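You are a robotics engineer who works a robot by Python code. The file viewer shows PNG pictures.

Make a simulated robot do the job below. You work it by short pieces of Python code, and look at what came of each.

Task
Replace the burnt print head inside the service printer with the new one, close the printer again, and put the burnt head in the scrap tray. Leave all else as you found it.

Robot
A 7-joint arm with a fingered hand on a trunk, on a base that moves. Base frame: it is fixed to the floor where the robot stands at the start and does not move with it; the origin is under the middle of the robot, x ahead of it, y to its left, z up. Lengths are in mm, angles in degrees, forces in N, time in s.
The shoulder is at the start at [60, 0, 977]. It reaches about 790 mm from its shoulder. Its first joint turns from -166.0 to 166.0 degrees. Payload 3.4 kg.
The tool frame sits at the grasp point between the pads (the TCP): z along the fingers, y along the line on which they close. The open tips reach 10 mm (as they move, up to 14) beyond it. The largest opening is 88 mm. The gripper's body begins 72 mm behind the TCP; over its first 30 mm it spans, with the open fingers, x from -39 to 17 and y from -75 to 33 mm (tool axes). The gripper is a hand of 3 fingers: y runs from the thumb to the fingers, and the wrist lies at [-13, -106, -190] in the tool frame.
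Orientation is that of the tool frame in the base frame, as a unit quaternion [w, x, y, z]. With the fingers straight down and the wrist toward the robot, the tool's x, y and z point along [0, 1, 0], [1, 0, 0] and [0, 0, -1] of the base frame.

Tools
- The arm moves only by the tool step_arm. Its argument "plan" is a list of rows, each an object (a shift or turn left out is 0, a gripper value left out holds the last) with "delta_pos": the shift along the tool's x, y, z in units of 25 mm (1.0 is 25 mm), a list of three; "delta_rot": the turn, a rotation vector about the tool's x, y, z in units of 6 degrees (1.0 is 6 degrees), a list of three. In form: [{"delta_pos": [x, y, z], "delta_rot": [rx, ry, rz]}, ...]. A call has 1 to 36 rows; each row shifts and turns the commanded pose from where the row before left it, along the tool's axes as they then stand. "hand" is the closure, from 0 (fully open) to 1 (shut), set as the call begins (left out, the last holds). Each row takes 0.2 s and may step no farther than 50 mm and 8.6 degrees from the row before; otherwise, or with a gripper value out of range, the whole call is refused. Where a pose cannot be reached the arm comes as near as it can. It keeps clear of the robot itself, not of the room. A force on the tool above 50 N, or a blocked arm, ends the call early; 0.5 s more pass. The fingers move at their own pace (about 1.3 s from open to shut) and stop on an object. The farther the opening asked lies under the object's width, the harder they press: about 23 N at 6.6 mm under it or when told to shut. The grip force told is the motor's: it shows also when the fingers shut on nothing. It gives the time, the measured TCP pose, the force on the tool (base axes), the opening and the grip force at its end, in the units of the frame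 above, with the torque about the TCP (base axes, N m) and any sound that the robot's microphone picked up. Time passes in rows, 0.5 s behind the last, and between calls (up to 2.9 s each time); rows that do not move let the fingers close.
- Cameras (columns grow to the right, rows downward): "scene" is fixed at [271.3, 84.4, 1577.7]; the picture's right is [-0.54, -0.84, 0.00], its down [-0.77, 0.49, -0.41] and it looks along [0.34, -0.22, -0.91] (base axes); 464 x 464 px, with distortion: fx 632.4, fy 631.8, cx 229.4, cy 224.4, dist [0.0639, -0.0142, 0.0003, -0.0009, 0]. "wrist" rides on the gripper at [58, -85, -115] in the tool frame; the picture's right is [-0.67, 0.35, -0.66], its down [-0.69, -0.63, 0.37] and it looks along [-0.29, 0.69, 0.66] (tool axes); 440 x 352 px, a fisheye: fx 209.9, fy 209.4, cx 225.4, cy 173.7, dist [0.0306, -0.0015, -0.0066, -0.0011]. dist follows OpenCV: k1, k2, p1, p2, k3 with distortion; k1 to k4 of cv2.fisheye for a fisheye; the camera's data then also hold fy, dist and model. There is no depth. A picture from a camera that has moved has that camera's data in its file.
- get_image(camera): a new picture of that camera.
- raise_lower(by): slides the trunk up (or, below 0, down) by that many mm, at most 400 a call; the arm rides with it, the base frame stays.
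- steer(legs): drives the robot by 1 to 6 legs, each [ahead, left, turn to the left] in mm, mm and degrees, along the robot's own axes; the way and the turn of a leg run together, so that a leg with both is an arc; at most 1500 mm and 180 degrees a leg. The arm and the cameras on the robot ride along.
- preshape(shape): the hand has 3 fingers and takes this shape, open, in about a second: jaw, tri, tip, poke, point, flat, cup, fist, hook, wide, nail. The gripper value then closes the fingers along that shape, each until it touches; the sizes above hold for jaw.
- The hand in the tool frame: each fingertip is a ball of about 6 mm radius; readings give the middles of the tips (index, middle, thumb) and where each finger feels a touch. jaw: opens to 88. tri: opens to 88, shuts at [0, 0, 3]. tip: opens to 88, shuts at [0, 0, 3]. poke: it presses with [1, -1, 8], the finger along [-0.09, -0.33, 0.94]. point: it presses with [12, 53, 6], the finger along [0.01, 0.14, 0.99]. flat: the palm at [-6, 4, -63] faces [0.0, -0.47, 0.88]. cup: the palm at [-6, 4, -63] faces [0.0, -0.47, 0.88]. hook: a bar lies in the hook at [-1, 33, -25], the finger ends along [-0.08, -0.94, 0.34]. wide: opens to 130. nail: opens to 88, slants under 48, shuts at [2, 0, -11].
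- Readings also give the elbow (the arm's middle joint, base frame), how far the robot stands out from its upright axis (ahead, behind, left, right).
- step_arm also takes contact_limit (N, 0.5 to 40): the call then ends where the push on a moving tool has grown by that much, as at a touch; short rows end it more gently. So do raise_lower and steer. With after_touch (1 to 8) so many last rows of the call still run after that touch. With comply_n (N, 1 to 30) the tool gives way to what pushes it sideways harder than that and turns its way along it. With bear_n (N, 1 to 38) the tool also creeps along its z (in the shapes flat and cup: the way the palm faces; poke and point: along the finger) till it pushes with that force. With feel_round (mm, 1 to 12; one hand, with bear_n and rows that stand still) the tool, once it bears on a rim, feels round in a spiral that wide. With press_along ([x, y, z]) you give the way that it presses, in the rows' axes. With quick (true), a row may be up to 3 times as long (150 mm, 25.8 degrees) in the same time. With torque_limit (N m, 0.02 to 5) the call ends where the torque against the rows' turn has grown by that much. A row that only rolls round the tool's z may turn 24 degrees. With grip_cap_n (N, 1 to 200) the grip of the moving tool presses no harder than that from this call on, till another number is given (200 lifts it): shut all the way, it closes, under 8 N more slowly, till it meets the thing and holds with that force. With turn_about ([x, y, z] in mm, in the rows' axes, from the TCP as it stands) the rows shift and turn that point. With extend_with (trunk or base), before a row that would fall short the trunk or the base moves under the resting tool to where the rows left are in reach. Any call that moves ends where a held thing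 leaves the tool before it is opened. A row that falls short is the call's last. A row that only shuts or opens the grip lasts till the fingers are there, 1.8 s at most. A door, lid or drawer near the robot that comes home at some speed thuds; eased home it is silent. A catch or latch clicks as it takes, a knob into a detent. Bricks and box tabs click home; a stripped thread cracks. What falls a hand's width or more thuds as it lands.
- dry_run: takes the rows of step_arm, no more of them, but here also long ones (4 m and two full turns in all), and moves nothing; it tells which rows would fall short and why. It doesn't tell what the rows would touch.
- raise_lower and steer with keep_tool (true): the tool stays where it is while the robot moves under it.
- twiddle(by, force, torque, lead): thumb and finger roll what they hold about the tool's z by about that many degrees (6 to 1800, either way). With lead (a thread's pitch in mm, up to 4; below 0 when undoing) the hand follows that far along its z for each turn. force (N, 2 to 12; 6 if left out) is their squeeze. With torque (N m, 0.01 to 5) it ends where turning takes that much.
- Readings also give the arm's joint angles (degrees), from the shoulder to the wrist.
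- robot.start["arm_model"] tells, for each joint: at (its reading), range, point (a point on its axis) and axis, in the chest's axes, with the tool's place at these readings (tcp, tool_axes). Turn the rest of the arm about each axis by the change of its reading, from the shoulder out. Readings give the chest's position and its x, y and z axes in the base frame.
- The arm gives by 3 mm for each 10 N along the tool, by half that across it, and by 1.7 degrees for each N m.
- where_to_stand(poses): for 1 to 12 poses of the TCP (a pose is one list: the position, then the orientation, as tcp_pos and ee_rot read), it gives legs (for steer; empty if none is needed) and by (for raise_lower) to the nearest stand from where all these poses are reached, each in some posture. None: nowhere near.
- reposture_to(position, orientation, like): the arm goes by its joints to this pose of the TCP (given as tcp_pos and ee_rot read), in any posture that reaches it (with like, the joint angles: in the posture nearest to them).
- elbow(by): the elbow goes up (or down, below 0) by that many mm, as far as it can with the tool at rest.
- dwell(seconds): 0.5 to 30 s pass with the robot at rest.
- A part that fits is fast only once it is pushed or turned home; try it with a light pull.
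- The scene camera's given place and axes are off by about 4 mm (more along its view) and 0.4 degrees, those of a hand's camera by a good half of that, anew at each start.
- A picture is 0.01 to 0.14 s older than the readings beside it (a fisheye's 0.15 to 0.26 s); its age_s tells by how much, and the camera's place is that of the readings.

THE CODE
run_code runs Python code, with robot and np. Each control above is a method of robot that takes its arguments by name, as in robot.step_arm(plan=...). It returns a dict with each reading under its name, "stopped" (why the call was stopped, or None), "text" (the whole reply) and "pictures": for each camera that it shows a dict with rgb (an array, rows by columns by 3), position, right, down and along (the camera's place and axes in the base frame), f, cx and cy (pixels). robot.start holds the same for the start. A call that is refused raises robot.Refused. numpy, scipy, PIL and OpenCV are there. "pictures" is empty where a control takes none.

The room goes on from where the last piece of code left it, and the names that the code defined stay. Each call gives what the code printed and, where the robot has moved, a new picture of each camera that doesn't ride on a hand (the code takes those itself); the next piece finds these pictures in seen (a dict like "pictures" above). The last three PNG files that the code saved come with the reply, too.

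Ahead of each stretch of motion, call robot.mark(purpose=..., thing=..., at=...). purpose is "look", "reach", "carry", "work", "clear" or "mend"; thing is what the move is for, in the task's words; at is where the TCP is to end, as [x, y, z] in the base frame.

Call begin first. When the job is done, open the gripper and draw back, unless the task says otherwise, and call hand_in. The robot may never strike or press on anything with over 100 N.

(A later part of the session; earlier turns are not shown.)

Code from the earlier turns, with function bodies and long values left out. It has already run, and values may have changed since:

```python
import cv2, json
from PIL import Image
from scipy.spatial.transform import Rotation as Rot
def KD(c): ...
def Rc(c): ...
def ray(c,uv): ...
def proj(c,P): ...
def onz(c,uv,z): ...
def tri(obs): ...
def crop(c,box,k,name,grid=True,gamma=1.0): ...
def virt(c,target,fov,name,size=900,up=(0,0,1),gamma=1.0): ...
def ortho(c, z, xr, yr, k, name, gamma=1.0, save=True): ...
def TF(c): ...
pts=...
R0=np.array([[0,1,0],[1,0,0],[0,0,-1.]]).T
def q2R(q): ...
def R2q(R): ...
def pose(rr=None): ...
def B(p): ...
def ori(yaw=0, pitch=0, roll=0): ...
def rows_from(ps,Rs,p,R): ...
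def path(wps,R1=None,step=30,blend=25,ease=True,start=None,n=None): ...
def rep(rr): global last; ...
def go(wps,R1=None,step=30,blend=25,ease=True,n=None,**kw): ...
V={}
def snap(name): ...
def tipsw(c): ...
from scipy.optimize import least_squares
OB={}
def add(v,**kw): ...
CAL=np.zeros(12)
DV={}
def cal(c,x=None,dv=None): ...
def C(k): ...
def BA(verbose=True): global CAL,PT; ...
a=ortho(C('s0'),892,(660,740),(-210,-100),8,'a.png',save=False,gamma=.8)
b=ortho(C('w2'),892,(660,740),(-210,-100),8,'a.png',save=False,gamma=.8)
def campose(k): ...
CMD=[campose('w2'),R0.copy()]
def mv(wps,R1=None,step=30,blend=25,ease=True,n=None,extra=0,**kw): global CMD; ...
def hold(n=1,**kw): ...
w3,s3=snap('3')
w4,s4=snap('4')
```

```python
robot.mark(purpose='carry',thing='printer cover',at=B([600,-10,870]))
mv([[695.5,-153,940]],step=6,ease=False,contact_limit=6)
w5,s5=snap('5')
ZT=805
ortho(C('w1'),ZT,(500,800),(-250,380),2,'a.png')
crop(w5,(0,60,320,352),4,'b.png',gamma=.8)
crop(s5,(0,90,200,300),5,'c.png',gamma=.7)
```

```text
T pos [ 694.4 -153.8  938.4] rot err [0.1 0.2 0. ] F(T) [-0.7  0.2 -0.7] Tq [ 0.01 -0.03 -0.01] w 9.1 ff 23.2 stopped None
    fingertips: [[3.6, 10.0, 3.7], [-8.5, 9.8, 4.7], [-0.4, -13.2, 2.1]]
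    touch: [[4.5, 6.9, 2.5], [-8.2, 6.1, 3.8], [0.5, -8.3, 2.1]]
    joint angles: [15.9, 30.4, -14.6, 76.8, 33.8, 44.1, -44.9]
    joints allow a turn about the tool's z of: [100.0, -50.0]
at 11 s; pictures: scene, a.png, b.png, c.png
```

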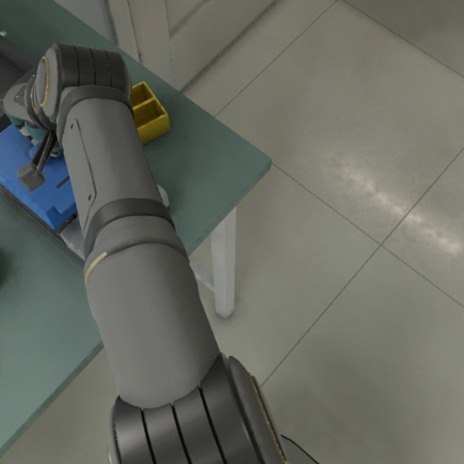

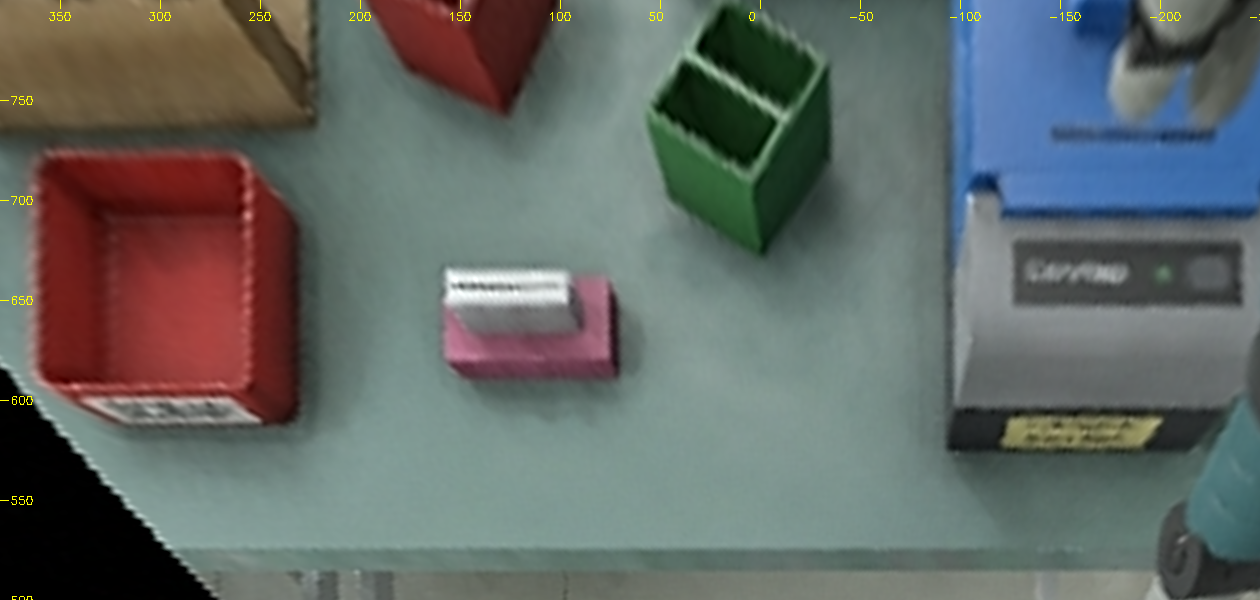

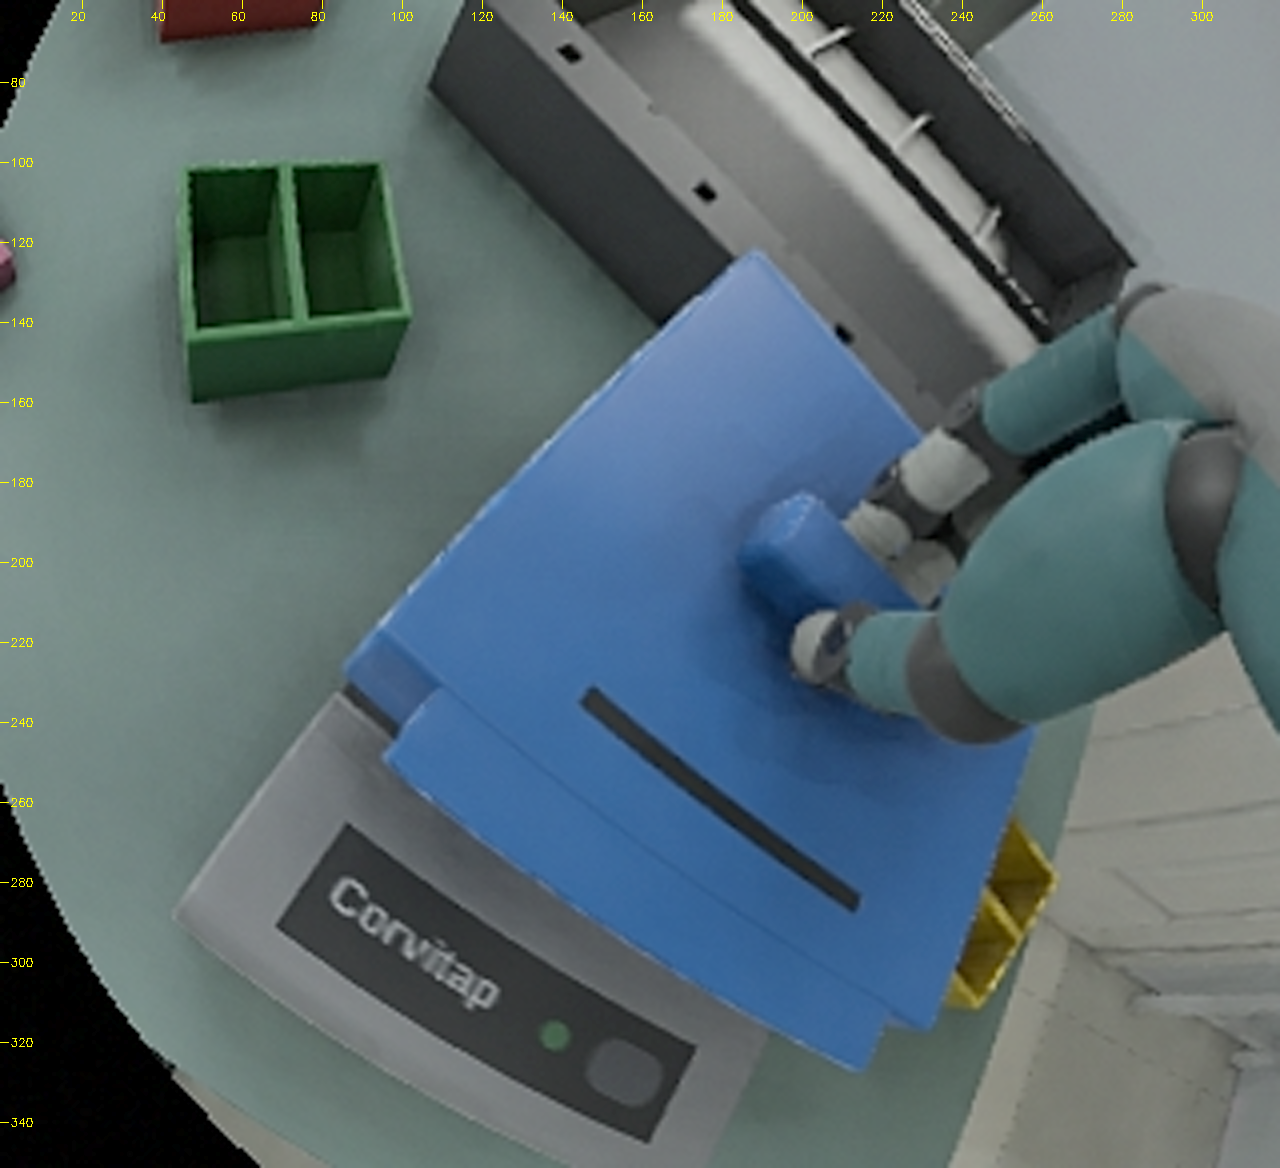

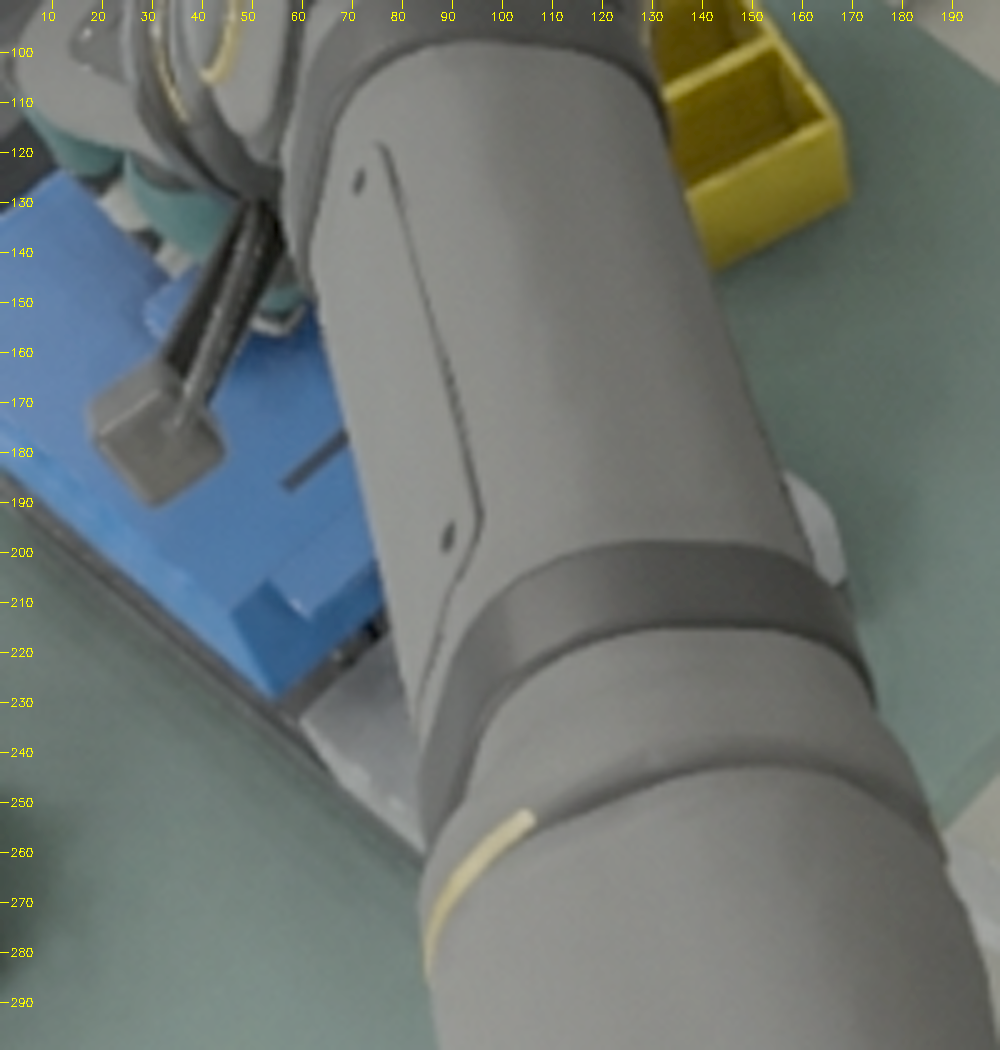

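```python
def onax(c,uv,ax,val):
    d=ray(c,uv); p=np.array(c['position']); return (p+d*(val-p[ax])/d[ax]).round(1)
print(tri([(C('s5'),(54.5,229)),(C('w5'),(85,226))]), onax(C('s5'),(46,212),2,928), onax(C('s5'),(54.5,229),0,635), onax(C('s0'),(100.5,273),0,574))
mv([[695.5,-153,968],[640,-40,968],[602,-12,945],[602,-12,884]],step=28,blend=25)
w6,s6=snap('6')
crop(s6,(0,90,200,300),5,'c.png',gamma=.7)
crop(w6,(0,0,440,352),3,'b.png',gamma=.8)
```

```text
(array([637.2, -91. , 884.2]), [[-0.2, 0.1], [0.1, 0.3]]) [637.2 -93.6 928. ] [635.  -90.7 888.4] [574.  -92.8 840.9]
T pos [601.3 -13.2 885.3] rot err [-0.   0.3  0. ] F(T) [ 0.2 -0.4 -1.1] Tq [0.03 0.03 0.02] w 8.9 ff 23.2 stopped None
    fingertips: [[3.0, 9.6, 2.6], [-11.6, 9.0, 3.1], [-0.4, -13.2, 2.1]]
    touch: [[3.4, 6.8, 2.7], [-11.5, 5.7, 3.5], [0.6, -9.4, 1.8]]
    joint angles: [-1.0, 6.1, -12.6, 120.5, 25.6, 18.9, -33.0]
    joints allow a turn about the tool's z of: [0.0, 0.0]
at 14 s; pictures: scene, c.png, b.png
```

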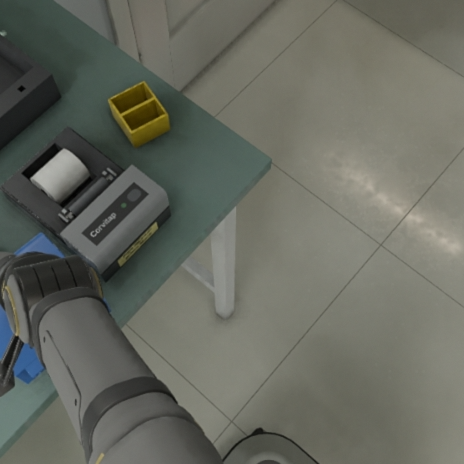

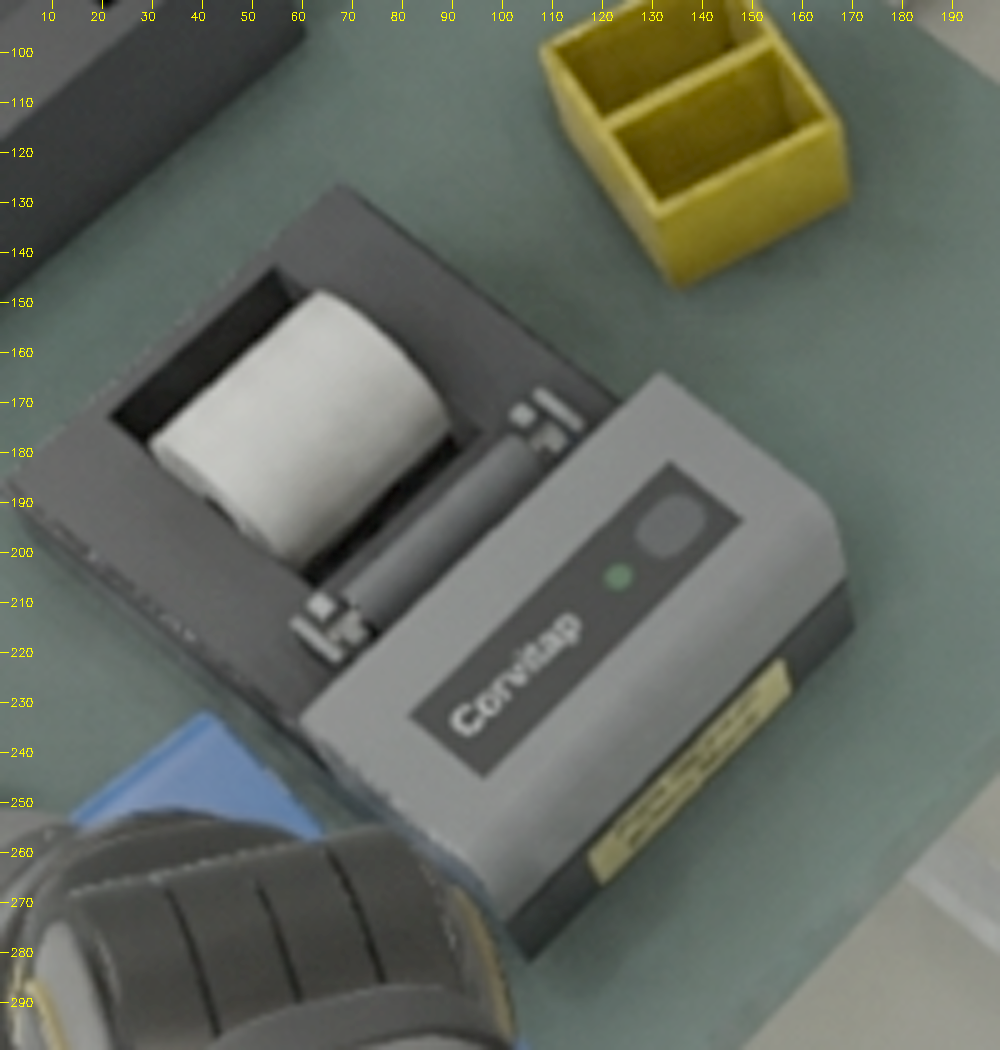

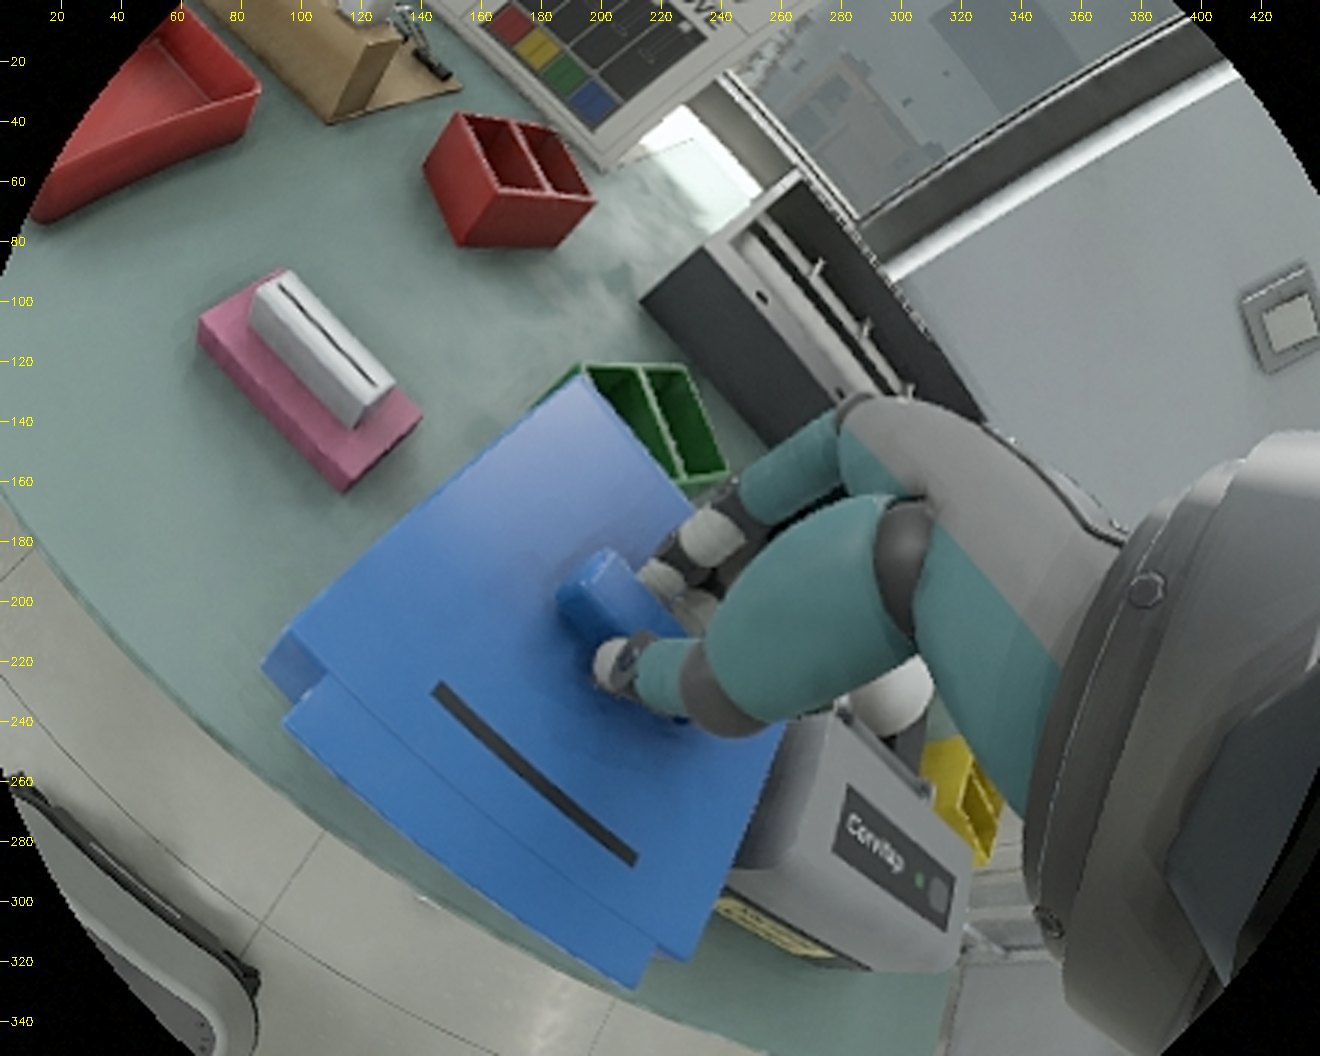

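```python
c=C('w6'); print('slot ends',onz(c,[(145.7,228.7),(211,286.3)],875).round(1),'corner',onz(c,(194,124),875).round(1))
mv([[602,-12,850]],step=5,ease=False,contact_limit=3)
w7,s7=snap('7')
crop(w7,(0,0,440,352),3,'b.png',gamma=.8)
crop(s7,(10,120,150,260),9,'c.png',gamma=.6)
```

```text
slot ends [[558.4  18.8 875. ]
 [552.8 -43.2 875. ]] corner [660.8  41.2 875. ]
T pos [600.7 -14.  856.7] rot err [-0.   0.3  0. ] F(T) [ 0.8 -0.2  0.5] Tq [ 0.   -0.02  0.01] w 8.8 ff 23.4 stopped stopped in row 7: the force on the tool changed by as much as was asked; the commanded pose now lies on the row's line, as far along as the tool got
    fingertips: [[1.4, 7.9, 2.4], [-9.4, 8.4, 3.8], [-0.7, -14.1, 2.3]]
    touch: [[1.8, 5.9, 2.7], [-9.9, 4.8, 3.3], [-1.3, -9.7, 2.8]]
    joint angles: [2.7, 9.6, -8.9, 122.3, 34.7, 14.4, -42.3]
    joints allow a turn about the tool's z of: [0.0, -180.0]
    stopped in row 7: the force on the tool changed by as much as was asked; the commanded pose now lies on the row's line, as far along as the tool got
at 16 s; pictures: scene, b.png, c.png
```

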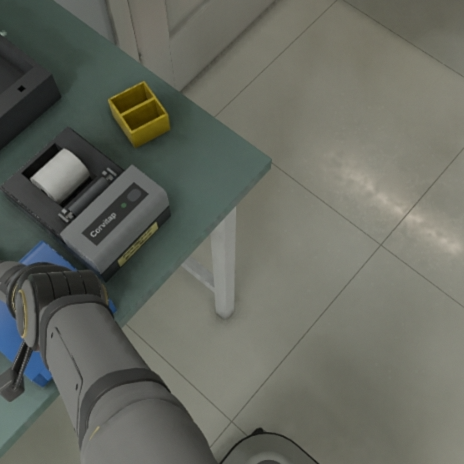

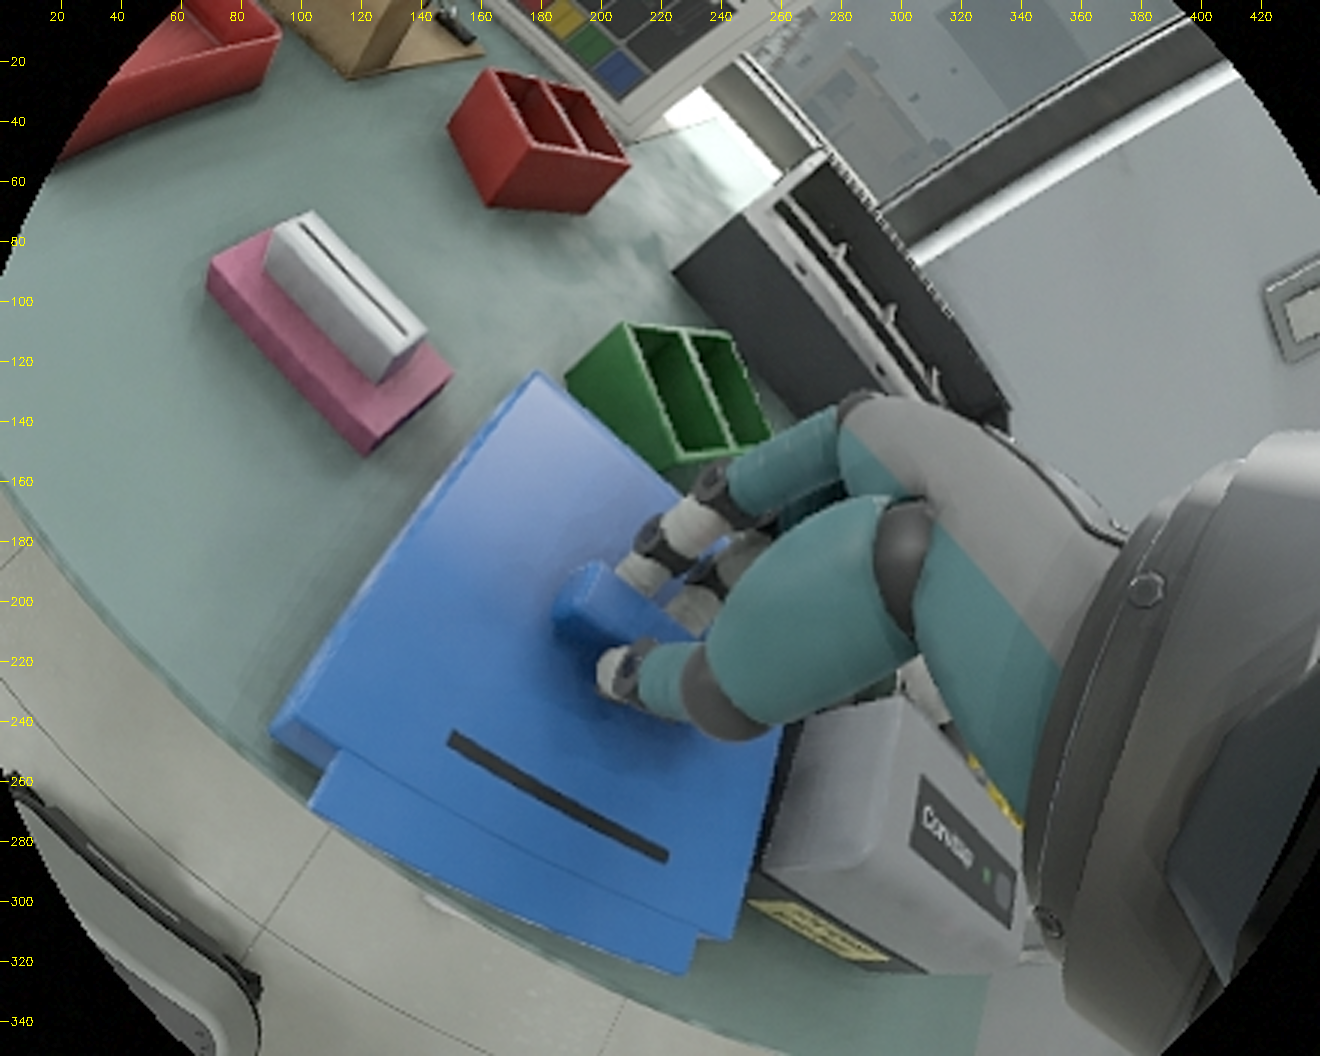

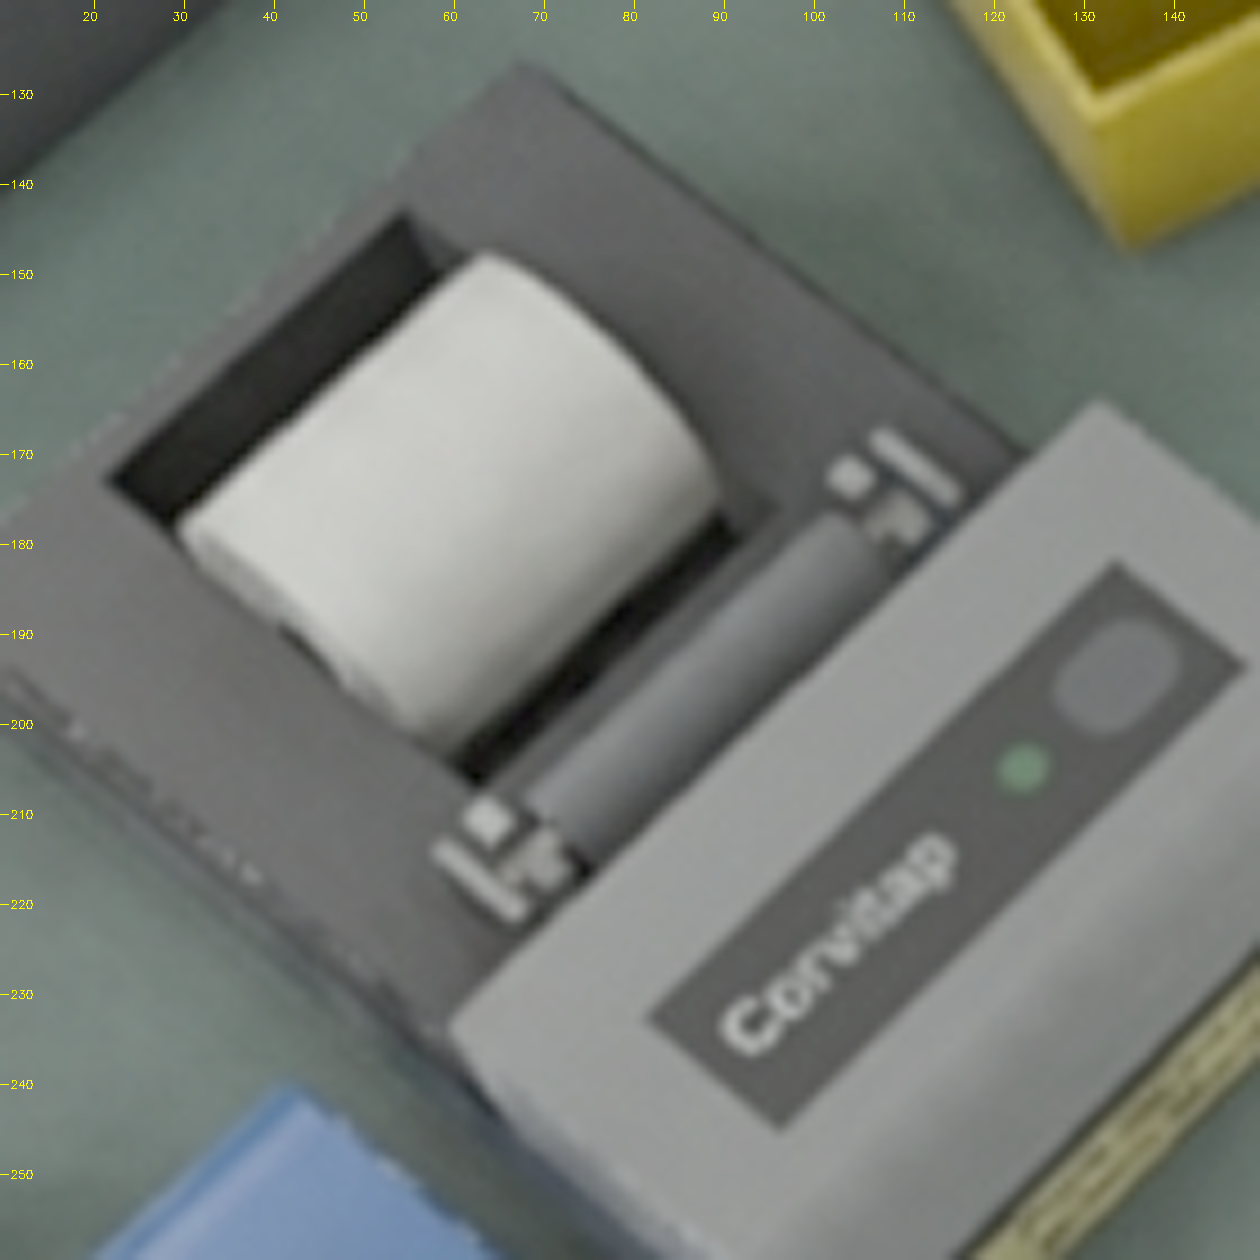

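```python
c=C('w7'); print('slot ends',onz(c,[(150.3,245.3),(221.7,285)],847).round(1),'corner',onz(c,[(178.3,123),(243,312)],847).round(1))
CMD=[np.array([602,-12,856.]),R0.copy()]
robot.mark(purpose='clear',thing='printer cover',at=B([602,-12,856]))
hold(2,hand=0.58)
robot.mark(purpose='look',thing='burnt print head',at=B([742,-195,918]))
mv([[602,-12,925],[700,-140,935],[742,-195,918]],step=32,blend=35)
w8,s8=snap('8')
crop(w8,(0,150,220,352),6,'a.png',gamma=.7)
_=virt(C('w8'),(660,-154,850),50,'b.png',1100,up=(1,0,0),gamma=.7)
```

```text
slot ends [[551.6  10.6 847. ]
 [558.4 -50.9 847. ]] corner [[645.7  51.6 847. ]
 [548.3 -81.2 847. ]]
T pos [600.7 -14.1 856.9] rot err [-0.   0.3  0. ] F(T) [ 0.4 -0.2  0.5] Tq [-0.01 -0.05 -0.01] w 37.1 ff 0.0 stopped None
    mean force: [-0.19, 0.19, -0.02]
    fingertips: [[5.4, 23.9, 3.3], [-9.4, 23.6, 2.9], [0.2, -25.5, 2.0]]
    joint angles: [2.7, 9.6, -9.0, 122.3, 34.7, 14.4, -42.2]
    joints allow a turn about the tool's z of: [0.0, -180.0]
T pos [ 740.1 -194.6  917.7] rot err [0.  0.3 0. ] F(T) [-0.7 -0.2  0.4] Tq [0.02 0.06 0.01] w 37.0 ff 0.0 stopped None
    fingertips: [[5.4, 23.9, 3.3], [-9.4, 23.6, 2.9], [0.2, -25.5, 2.0]]
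    joint angles: [21.1, 48.0, -13.8, 52.6, 34.8, 50.9, -42.8]
    joints allow a turn about the tool's z of: [80.0, -20.0]
at 21 s; pictures: scene, a.png, b.png
```

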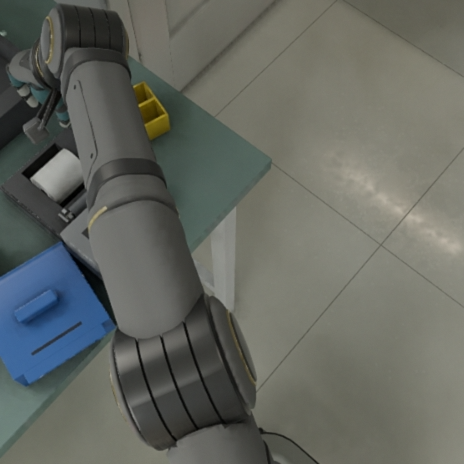

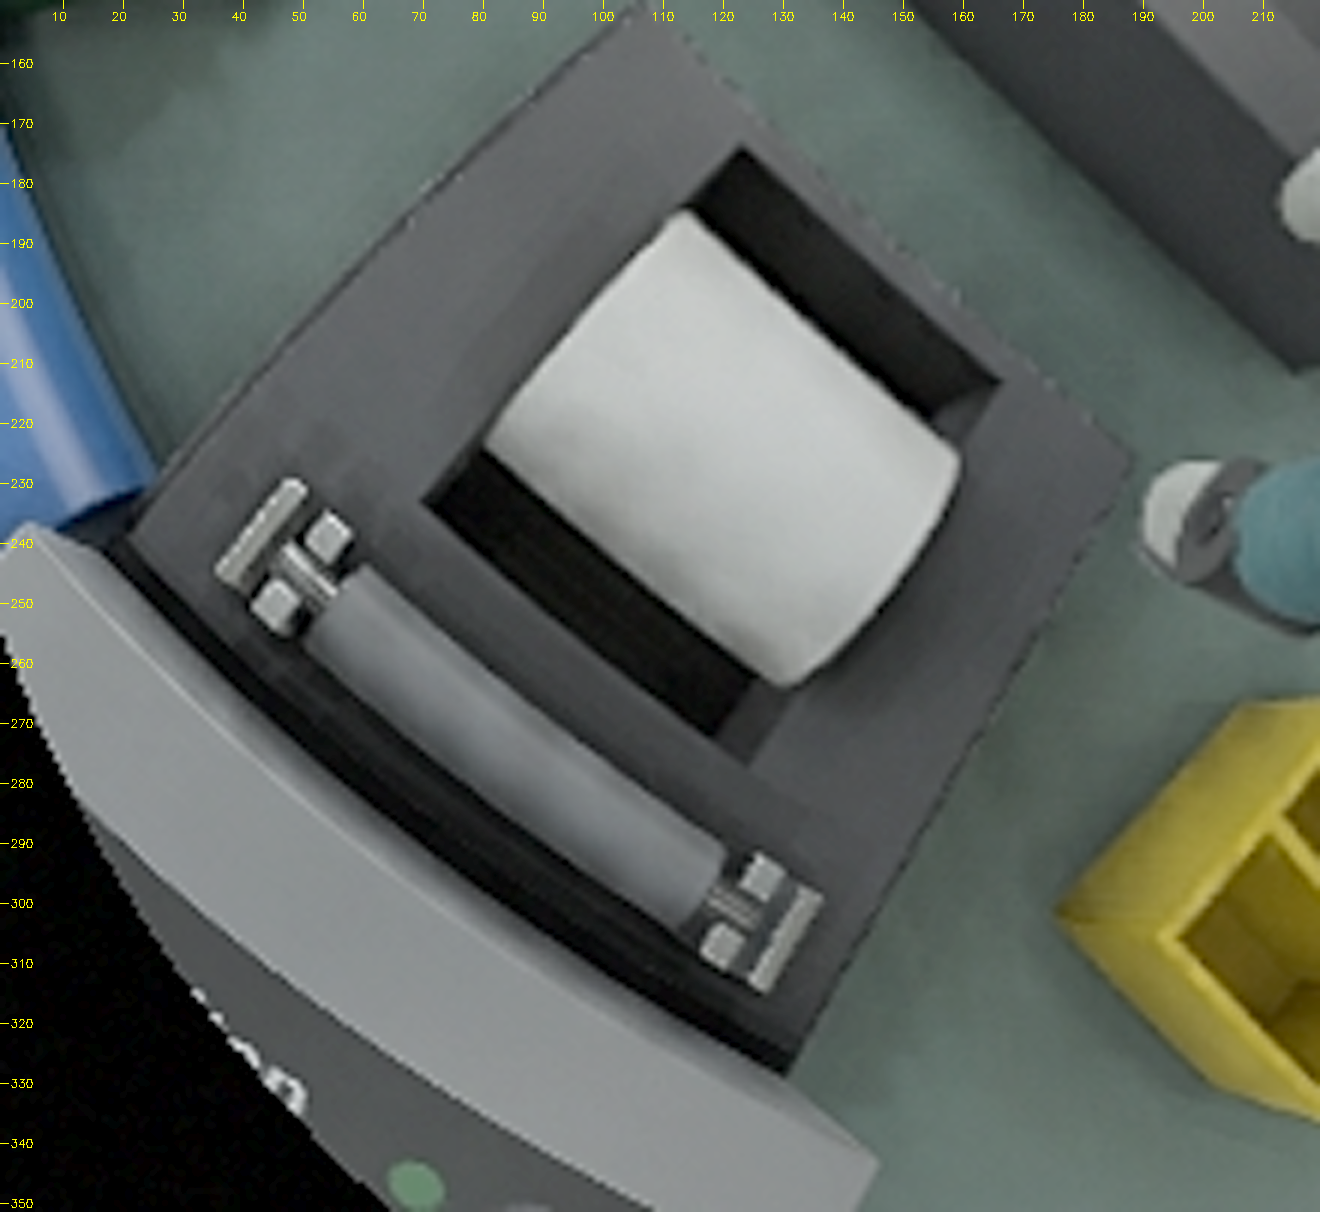

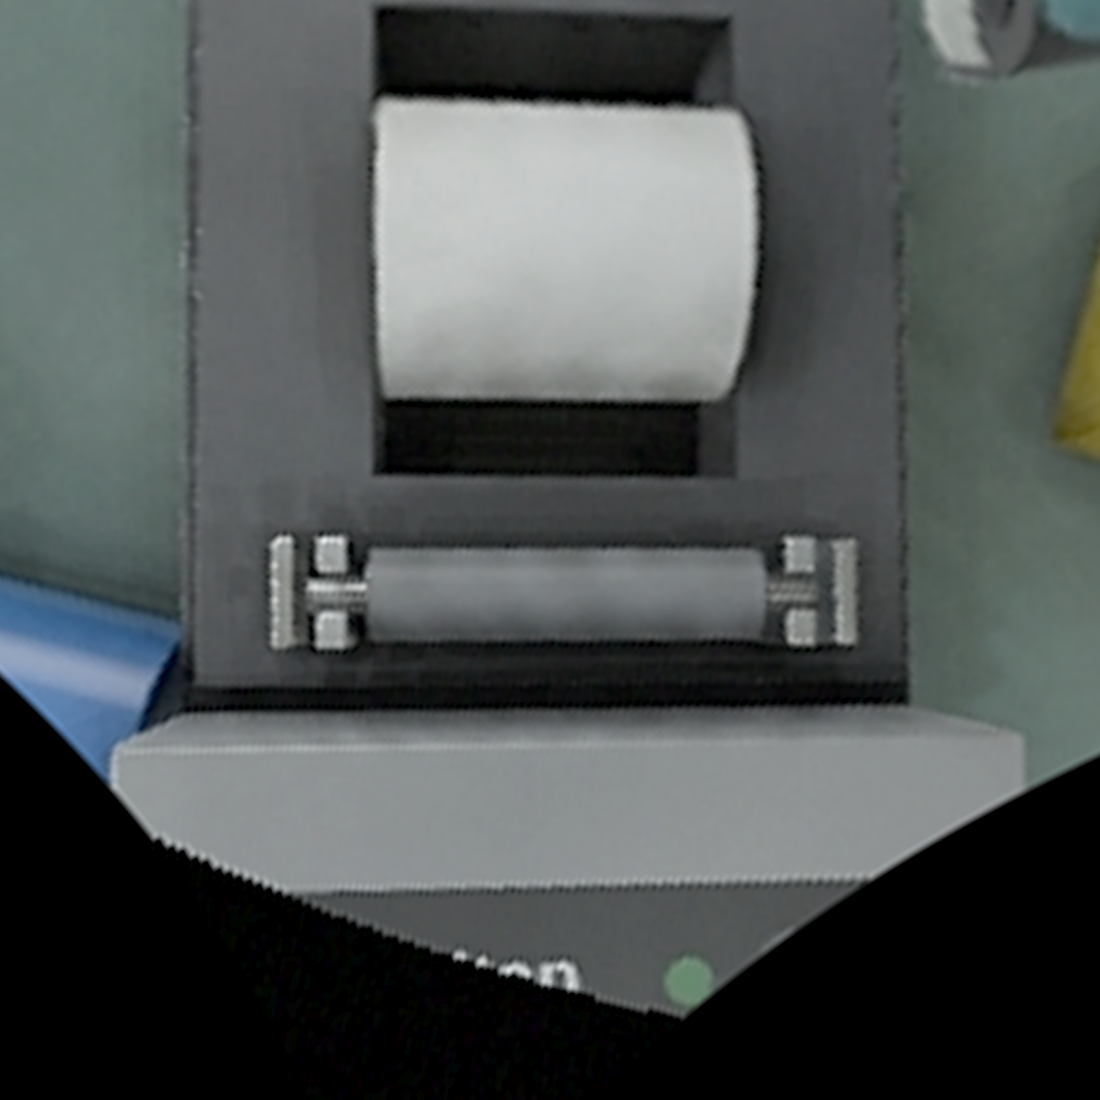

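```python
def avg(k,n=8):
    cam='wrist' if k[0]=='w' else 'scene'
    ims=[V[k]['rgb'].astype(float)]+[robot.get_image(camera=cam)['pictures'][cam]['rgb'].astype(float) for _ in range(n)]
    print('noise',np.std(ims,axis=0).mean())
    V[k]['rgb']=np.clip(np.mean(ims,0)+.5,0,255).astype(np.uint8)
avg('w8',6)
im=ortho(C('w8'),845,(610,700),(-230,-80),10,'a.png',save=False)
g=np.clip((im.astype(float)-10)/110,0,1)**.7*255
Image.fromarray(g.astype(np.uint8)).save('a.png')
a=ortho(C('s7'),845,(560,770),(-230,-70),5,'a.png',save=False,gamma=.6); b=ortho(C('w8'),845,(560,770),(-230,-70),5,'a.png',save=False,gamma=.6)
Image.fromarray(np.hstack([a,b])).save('b.png')
crop(w7,(225,210,360,340),9,'c.png',gamma=.7)
```

```text
noise 3.460130453311314
at 21 s; pictures: a.png, b.png, c.png
```

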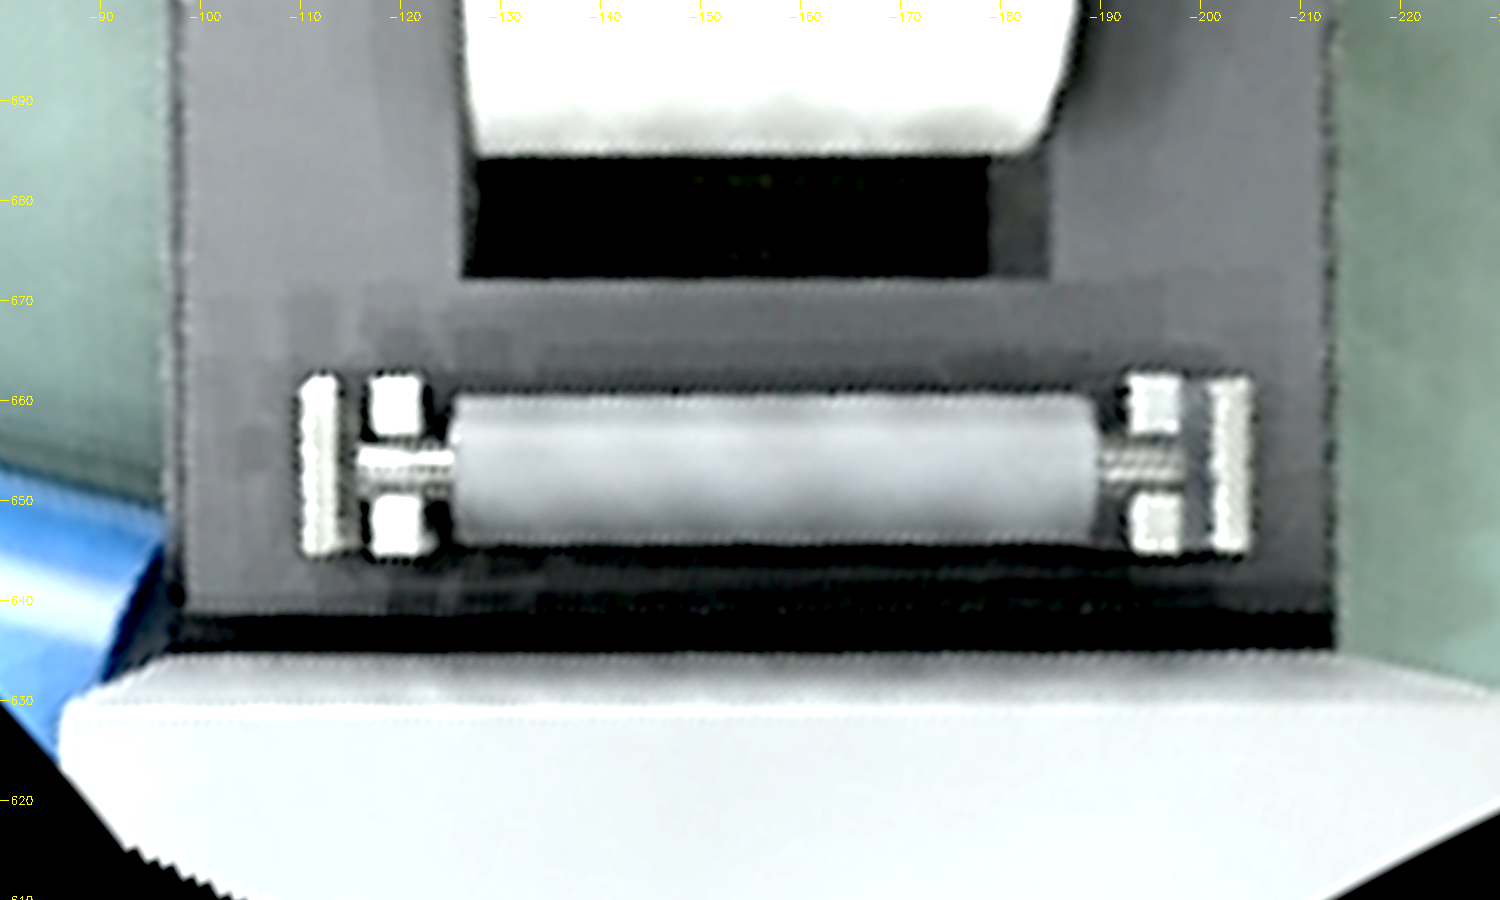

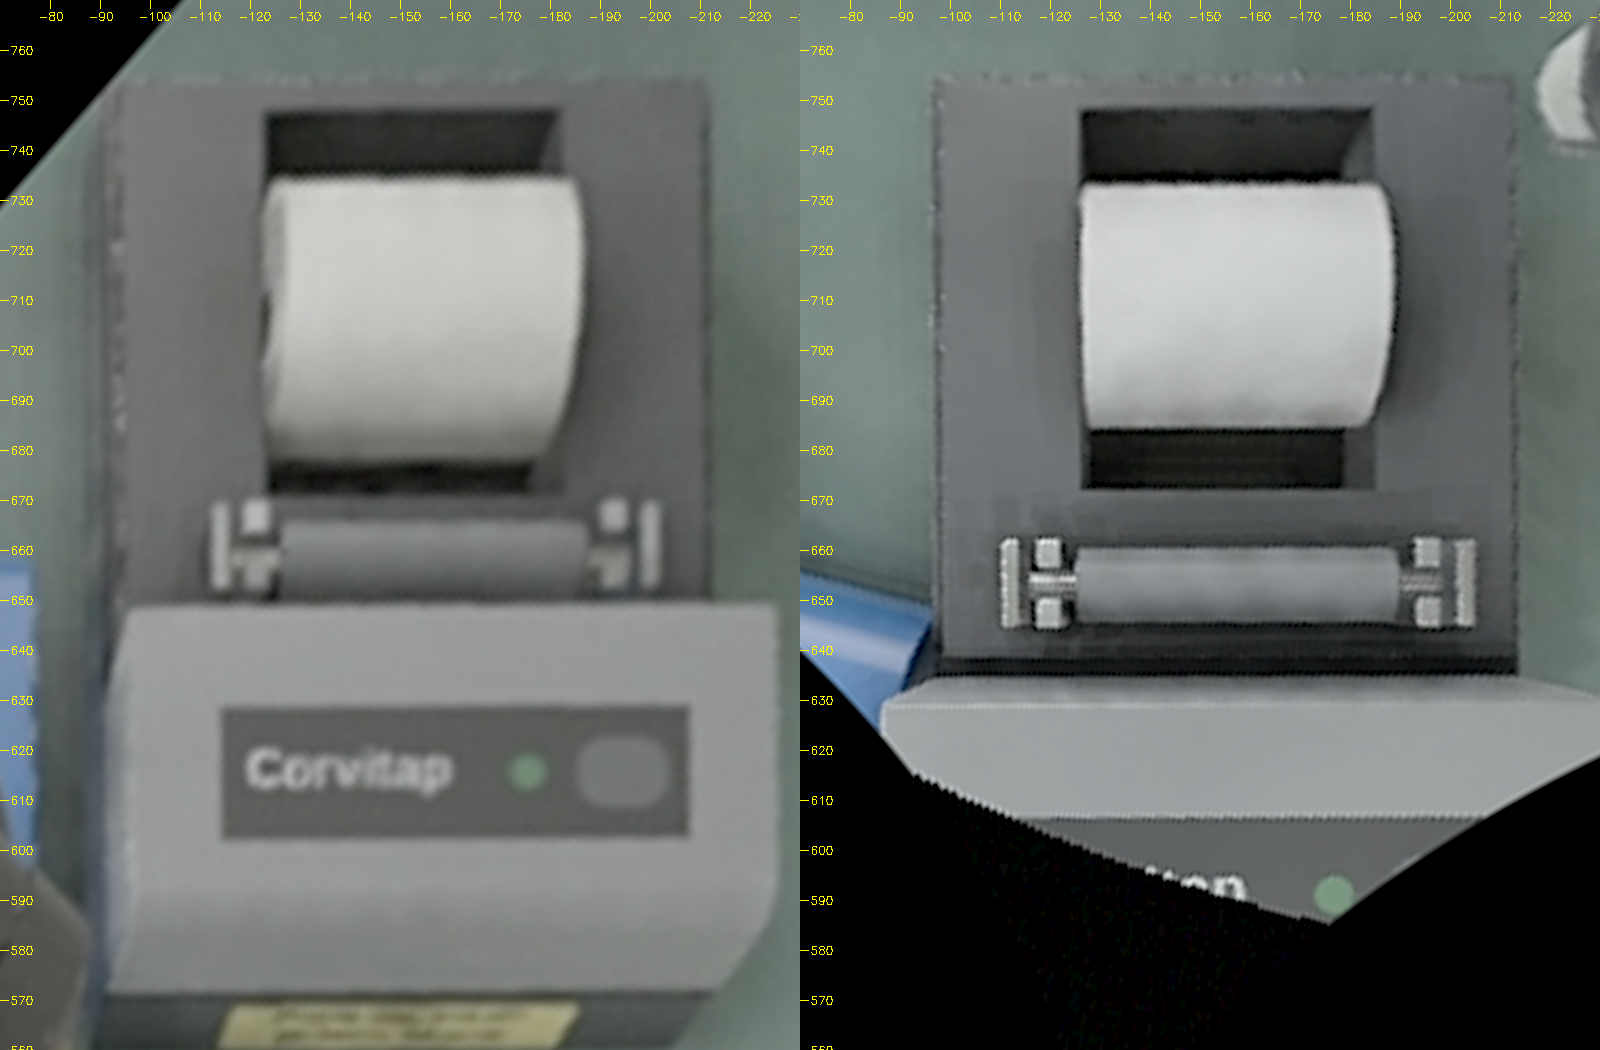

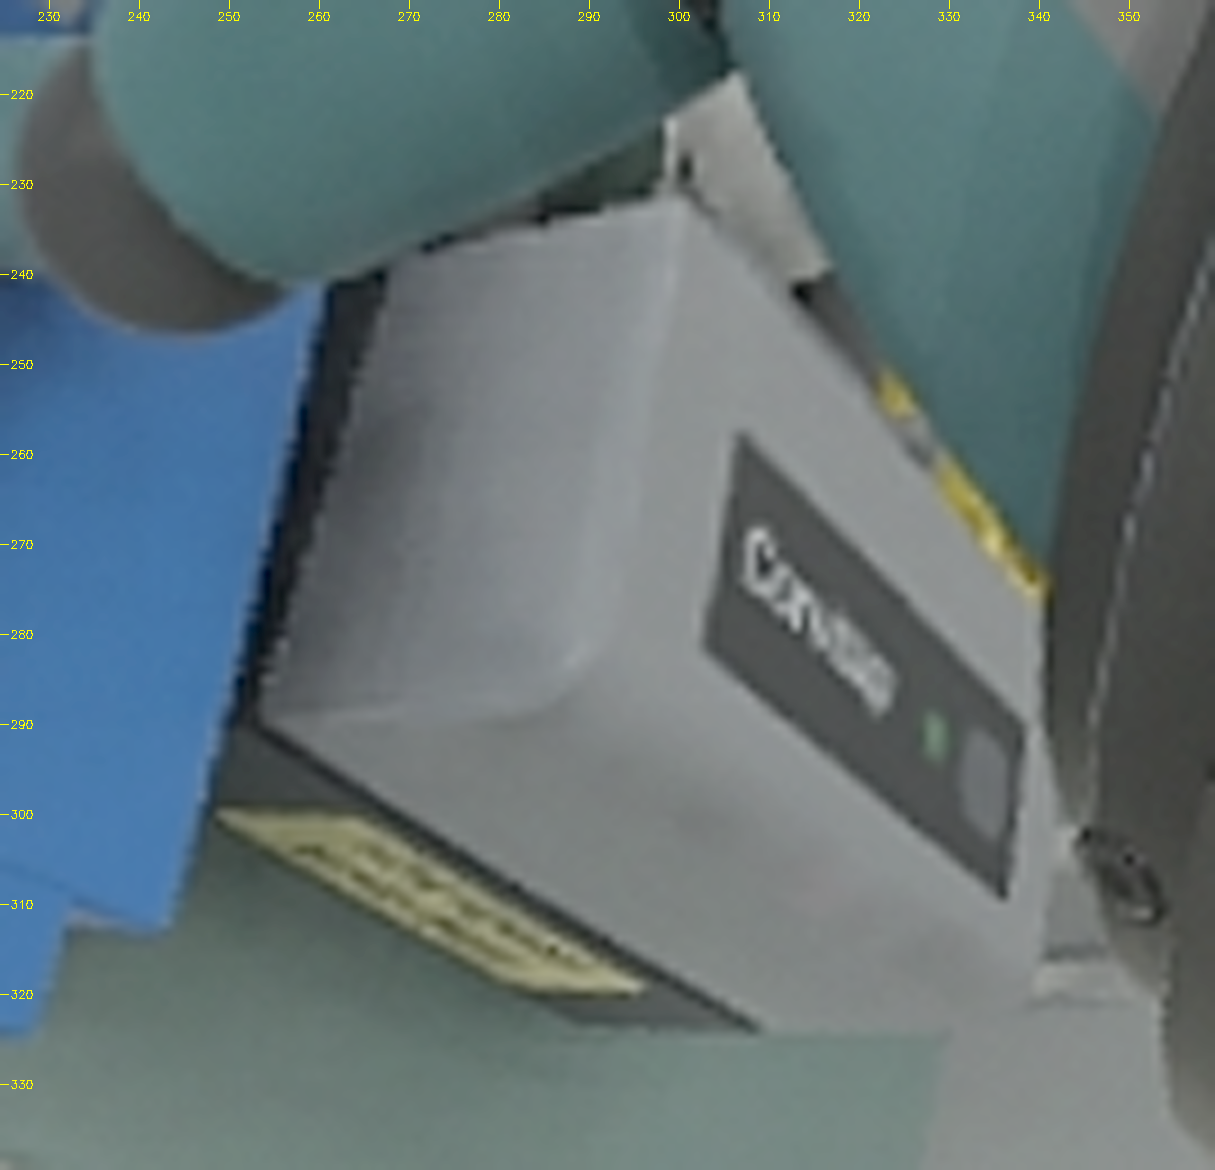

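```python
add('w8',led=(68.7,346.7),wBL=(123.2,173.8),wBR=(166.6,213),wFL=(69.5,232.7),wFR=(124.6,277),pBLf=(54.2,239),pFLf=(45.3,250.5),pBRf=(126.6,295.5),pFRf=(119.8,307),dFRb=(215.5,211.7),gBR=(146,343))
add('s0',wBL=(21.2,172.8),wBR=(54.5,142.8),wFL=(62.3,207.2),wFR=(96,176.2),pBLf=(63.7,210.7),pBRf=(104,172.5),gBR=(131.7,163.8))
add('w7',led=(328.4,291.2),pTL=(306.8,257.5),pBL=(302.6,281.3),pTR=(338.3,289.8),pBR=(336.2,309.7),h1=(266.3,89),h2=(292.7,123),dFLb=(223.5,90.7),rbf=(162,68.7),rbr=(195.3,70.7),card=(161.5,18),gtl=(208,107),gtb=(242.3,110))
add('w6',led=(306,292.8),h1=(254,98.7),dFLb=(212.8,100),rbf=(151.7,81.7),rbr=(184.7,82.3),card=(154,28.3),post=(201.3,57),gtb=(229,121))
BA()
crop(w6,(55,80,150,175),10,'a.png',gamma=1)
crop(w7,(60,60,160,160),10,'b.png',gamma=1)
def orthov(c,v,ur,zr,k,gamma=.7):
    us=np.arange(ur[0],ur[1],1/k); zs=np.arange(zr[1],zr[0],-1/k)
    U,Z=np.meshgrid(us,zs); P=np.stack([U,np.full_like(U,v),Z],-1).reshape(-1,3)
    m=proj(c,P).reshape(U.shape+(2,)).astype(np.float32)
    im=cv2.remap(c['rgb'],m[...,0],m[...,1],cv2.INTER_CUBIC); im=(255*(im/255.)**gamma).astype(np.uint8)
    for x in range(int(np.ceil(ur[0]/10))*10,int(ur[1]),10):
        X=int((x-ur[0])*k); cv2.line(im,(X,0),(X,8),(255,255,0),1); cv2.putText(im,str(x),(X-12,20),0,0.38,(255,255,0),1)
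    for z in range(int(np.ceil(zr[0]/10))*10,int(zr[1]),10):
        Y=int((zr[1]-z)*k); cv2.line(im,(0,Y),(8,Y),(255,255,0),1); cv2.putText(im,str(z),(10,Y+4),0,0.38,(255,255,0),1)
    return im
Image.fromarray(np.hstack([orthov(C(k),-93,(555,660),(800,895),7) for k in('w7','w6')])).save('c.png')
```

```text
CAL [ 0.05  1.18 -1.87 -0.    0.14 -0.26 -1.8  -0.54  7.04 -0.31 -0.2  -0.19]
s0 rms 0.17 [0. 0. 0. 0. 0. 0.] []
w0 rms 0.3 [-0.04  0.27  0.11  0.01  0.02  0.01] []
w1 rms 0.29 [-0.39 -0.46 -0.03 -0.03  0.02 -0.05] []
w2 rms 0.22 [ 0.11 -1.32 -0.09 -0.06 -0.03  0.03] []
w6 rms 0.33 [ 0.35  0.31 -0.51  0.    0.03  0.03] []
w7 rms 0.24 [ 0.    0.1   0.41  0.04 -0.06 -0.02] []
w8 rms 0.1 [-0.13  0.59  0.14  0.03  0.    0.01] []
led [ 601.9 -169.7  876.4]
slotL [ 650.5 -124.   880.5]
slotR [ 650.2 -187.4  882.5]
pTL [ 614.2 -111.2  876.5]
pBL [ 589.2 -111.   876.9]
pTR [ 614.7 -200.9  875.6]
pBR [ 589.3 -200.6  876.5]
botL [574.4 -94.9 807.2]
h1 [833.8   4.3 858.8]
h2 [835.  -66.6 857.9]
h3 [ 835.7 -138.3  857.5]
dFLb [820.6  46.7 806.1]
dFLt [821.   46.1 858.2]
gbf [673.6  -2.3 802.8]
gbr [730.2 -35.9 797.6]
gtr [727.5 -37.7 840.4]
gtl [702.8  43.8 842.5]
gtb [757.8  10.3 841.5]
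rbf [745.  126.  802.3]
rbr [804.3  99.8 801.4]
post [902.1 128.4 804.7]
card [850.8 224.7 803.7]
ytfr [ 668.2 -315.2  838.7]
ytbr [ 730.7 -334.5  838.1]
lidBL [754.6 -93.1 878.8]
h4 [ 834.8 -209.7  858.6]
dFRb [ 822.  -252.5  805.2]
wBL [ 750.3 -125.6  841.1]
wBR [ 752.2 -185.5  838.9]
wFL [ 673.  -125.4  843. ]
wFR [ 673.4 -185.4  841.3]
pBLf [ 659.4 -120.5  859.4]
pBRf [ 659.7 -190.5  859.7]
gBR [ 633.9 -217.3  875.4]
at 21 s; pictures: a.png, b.png, c.png
```

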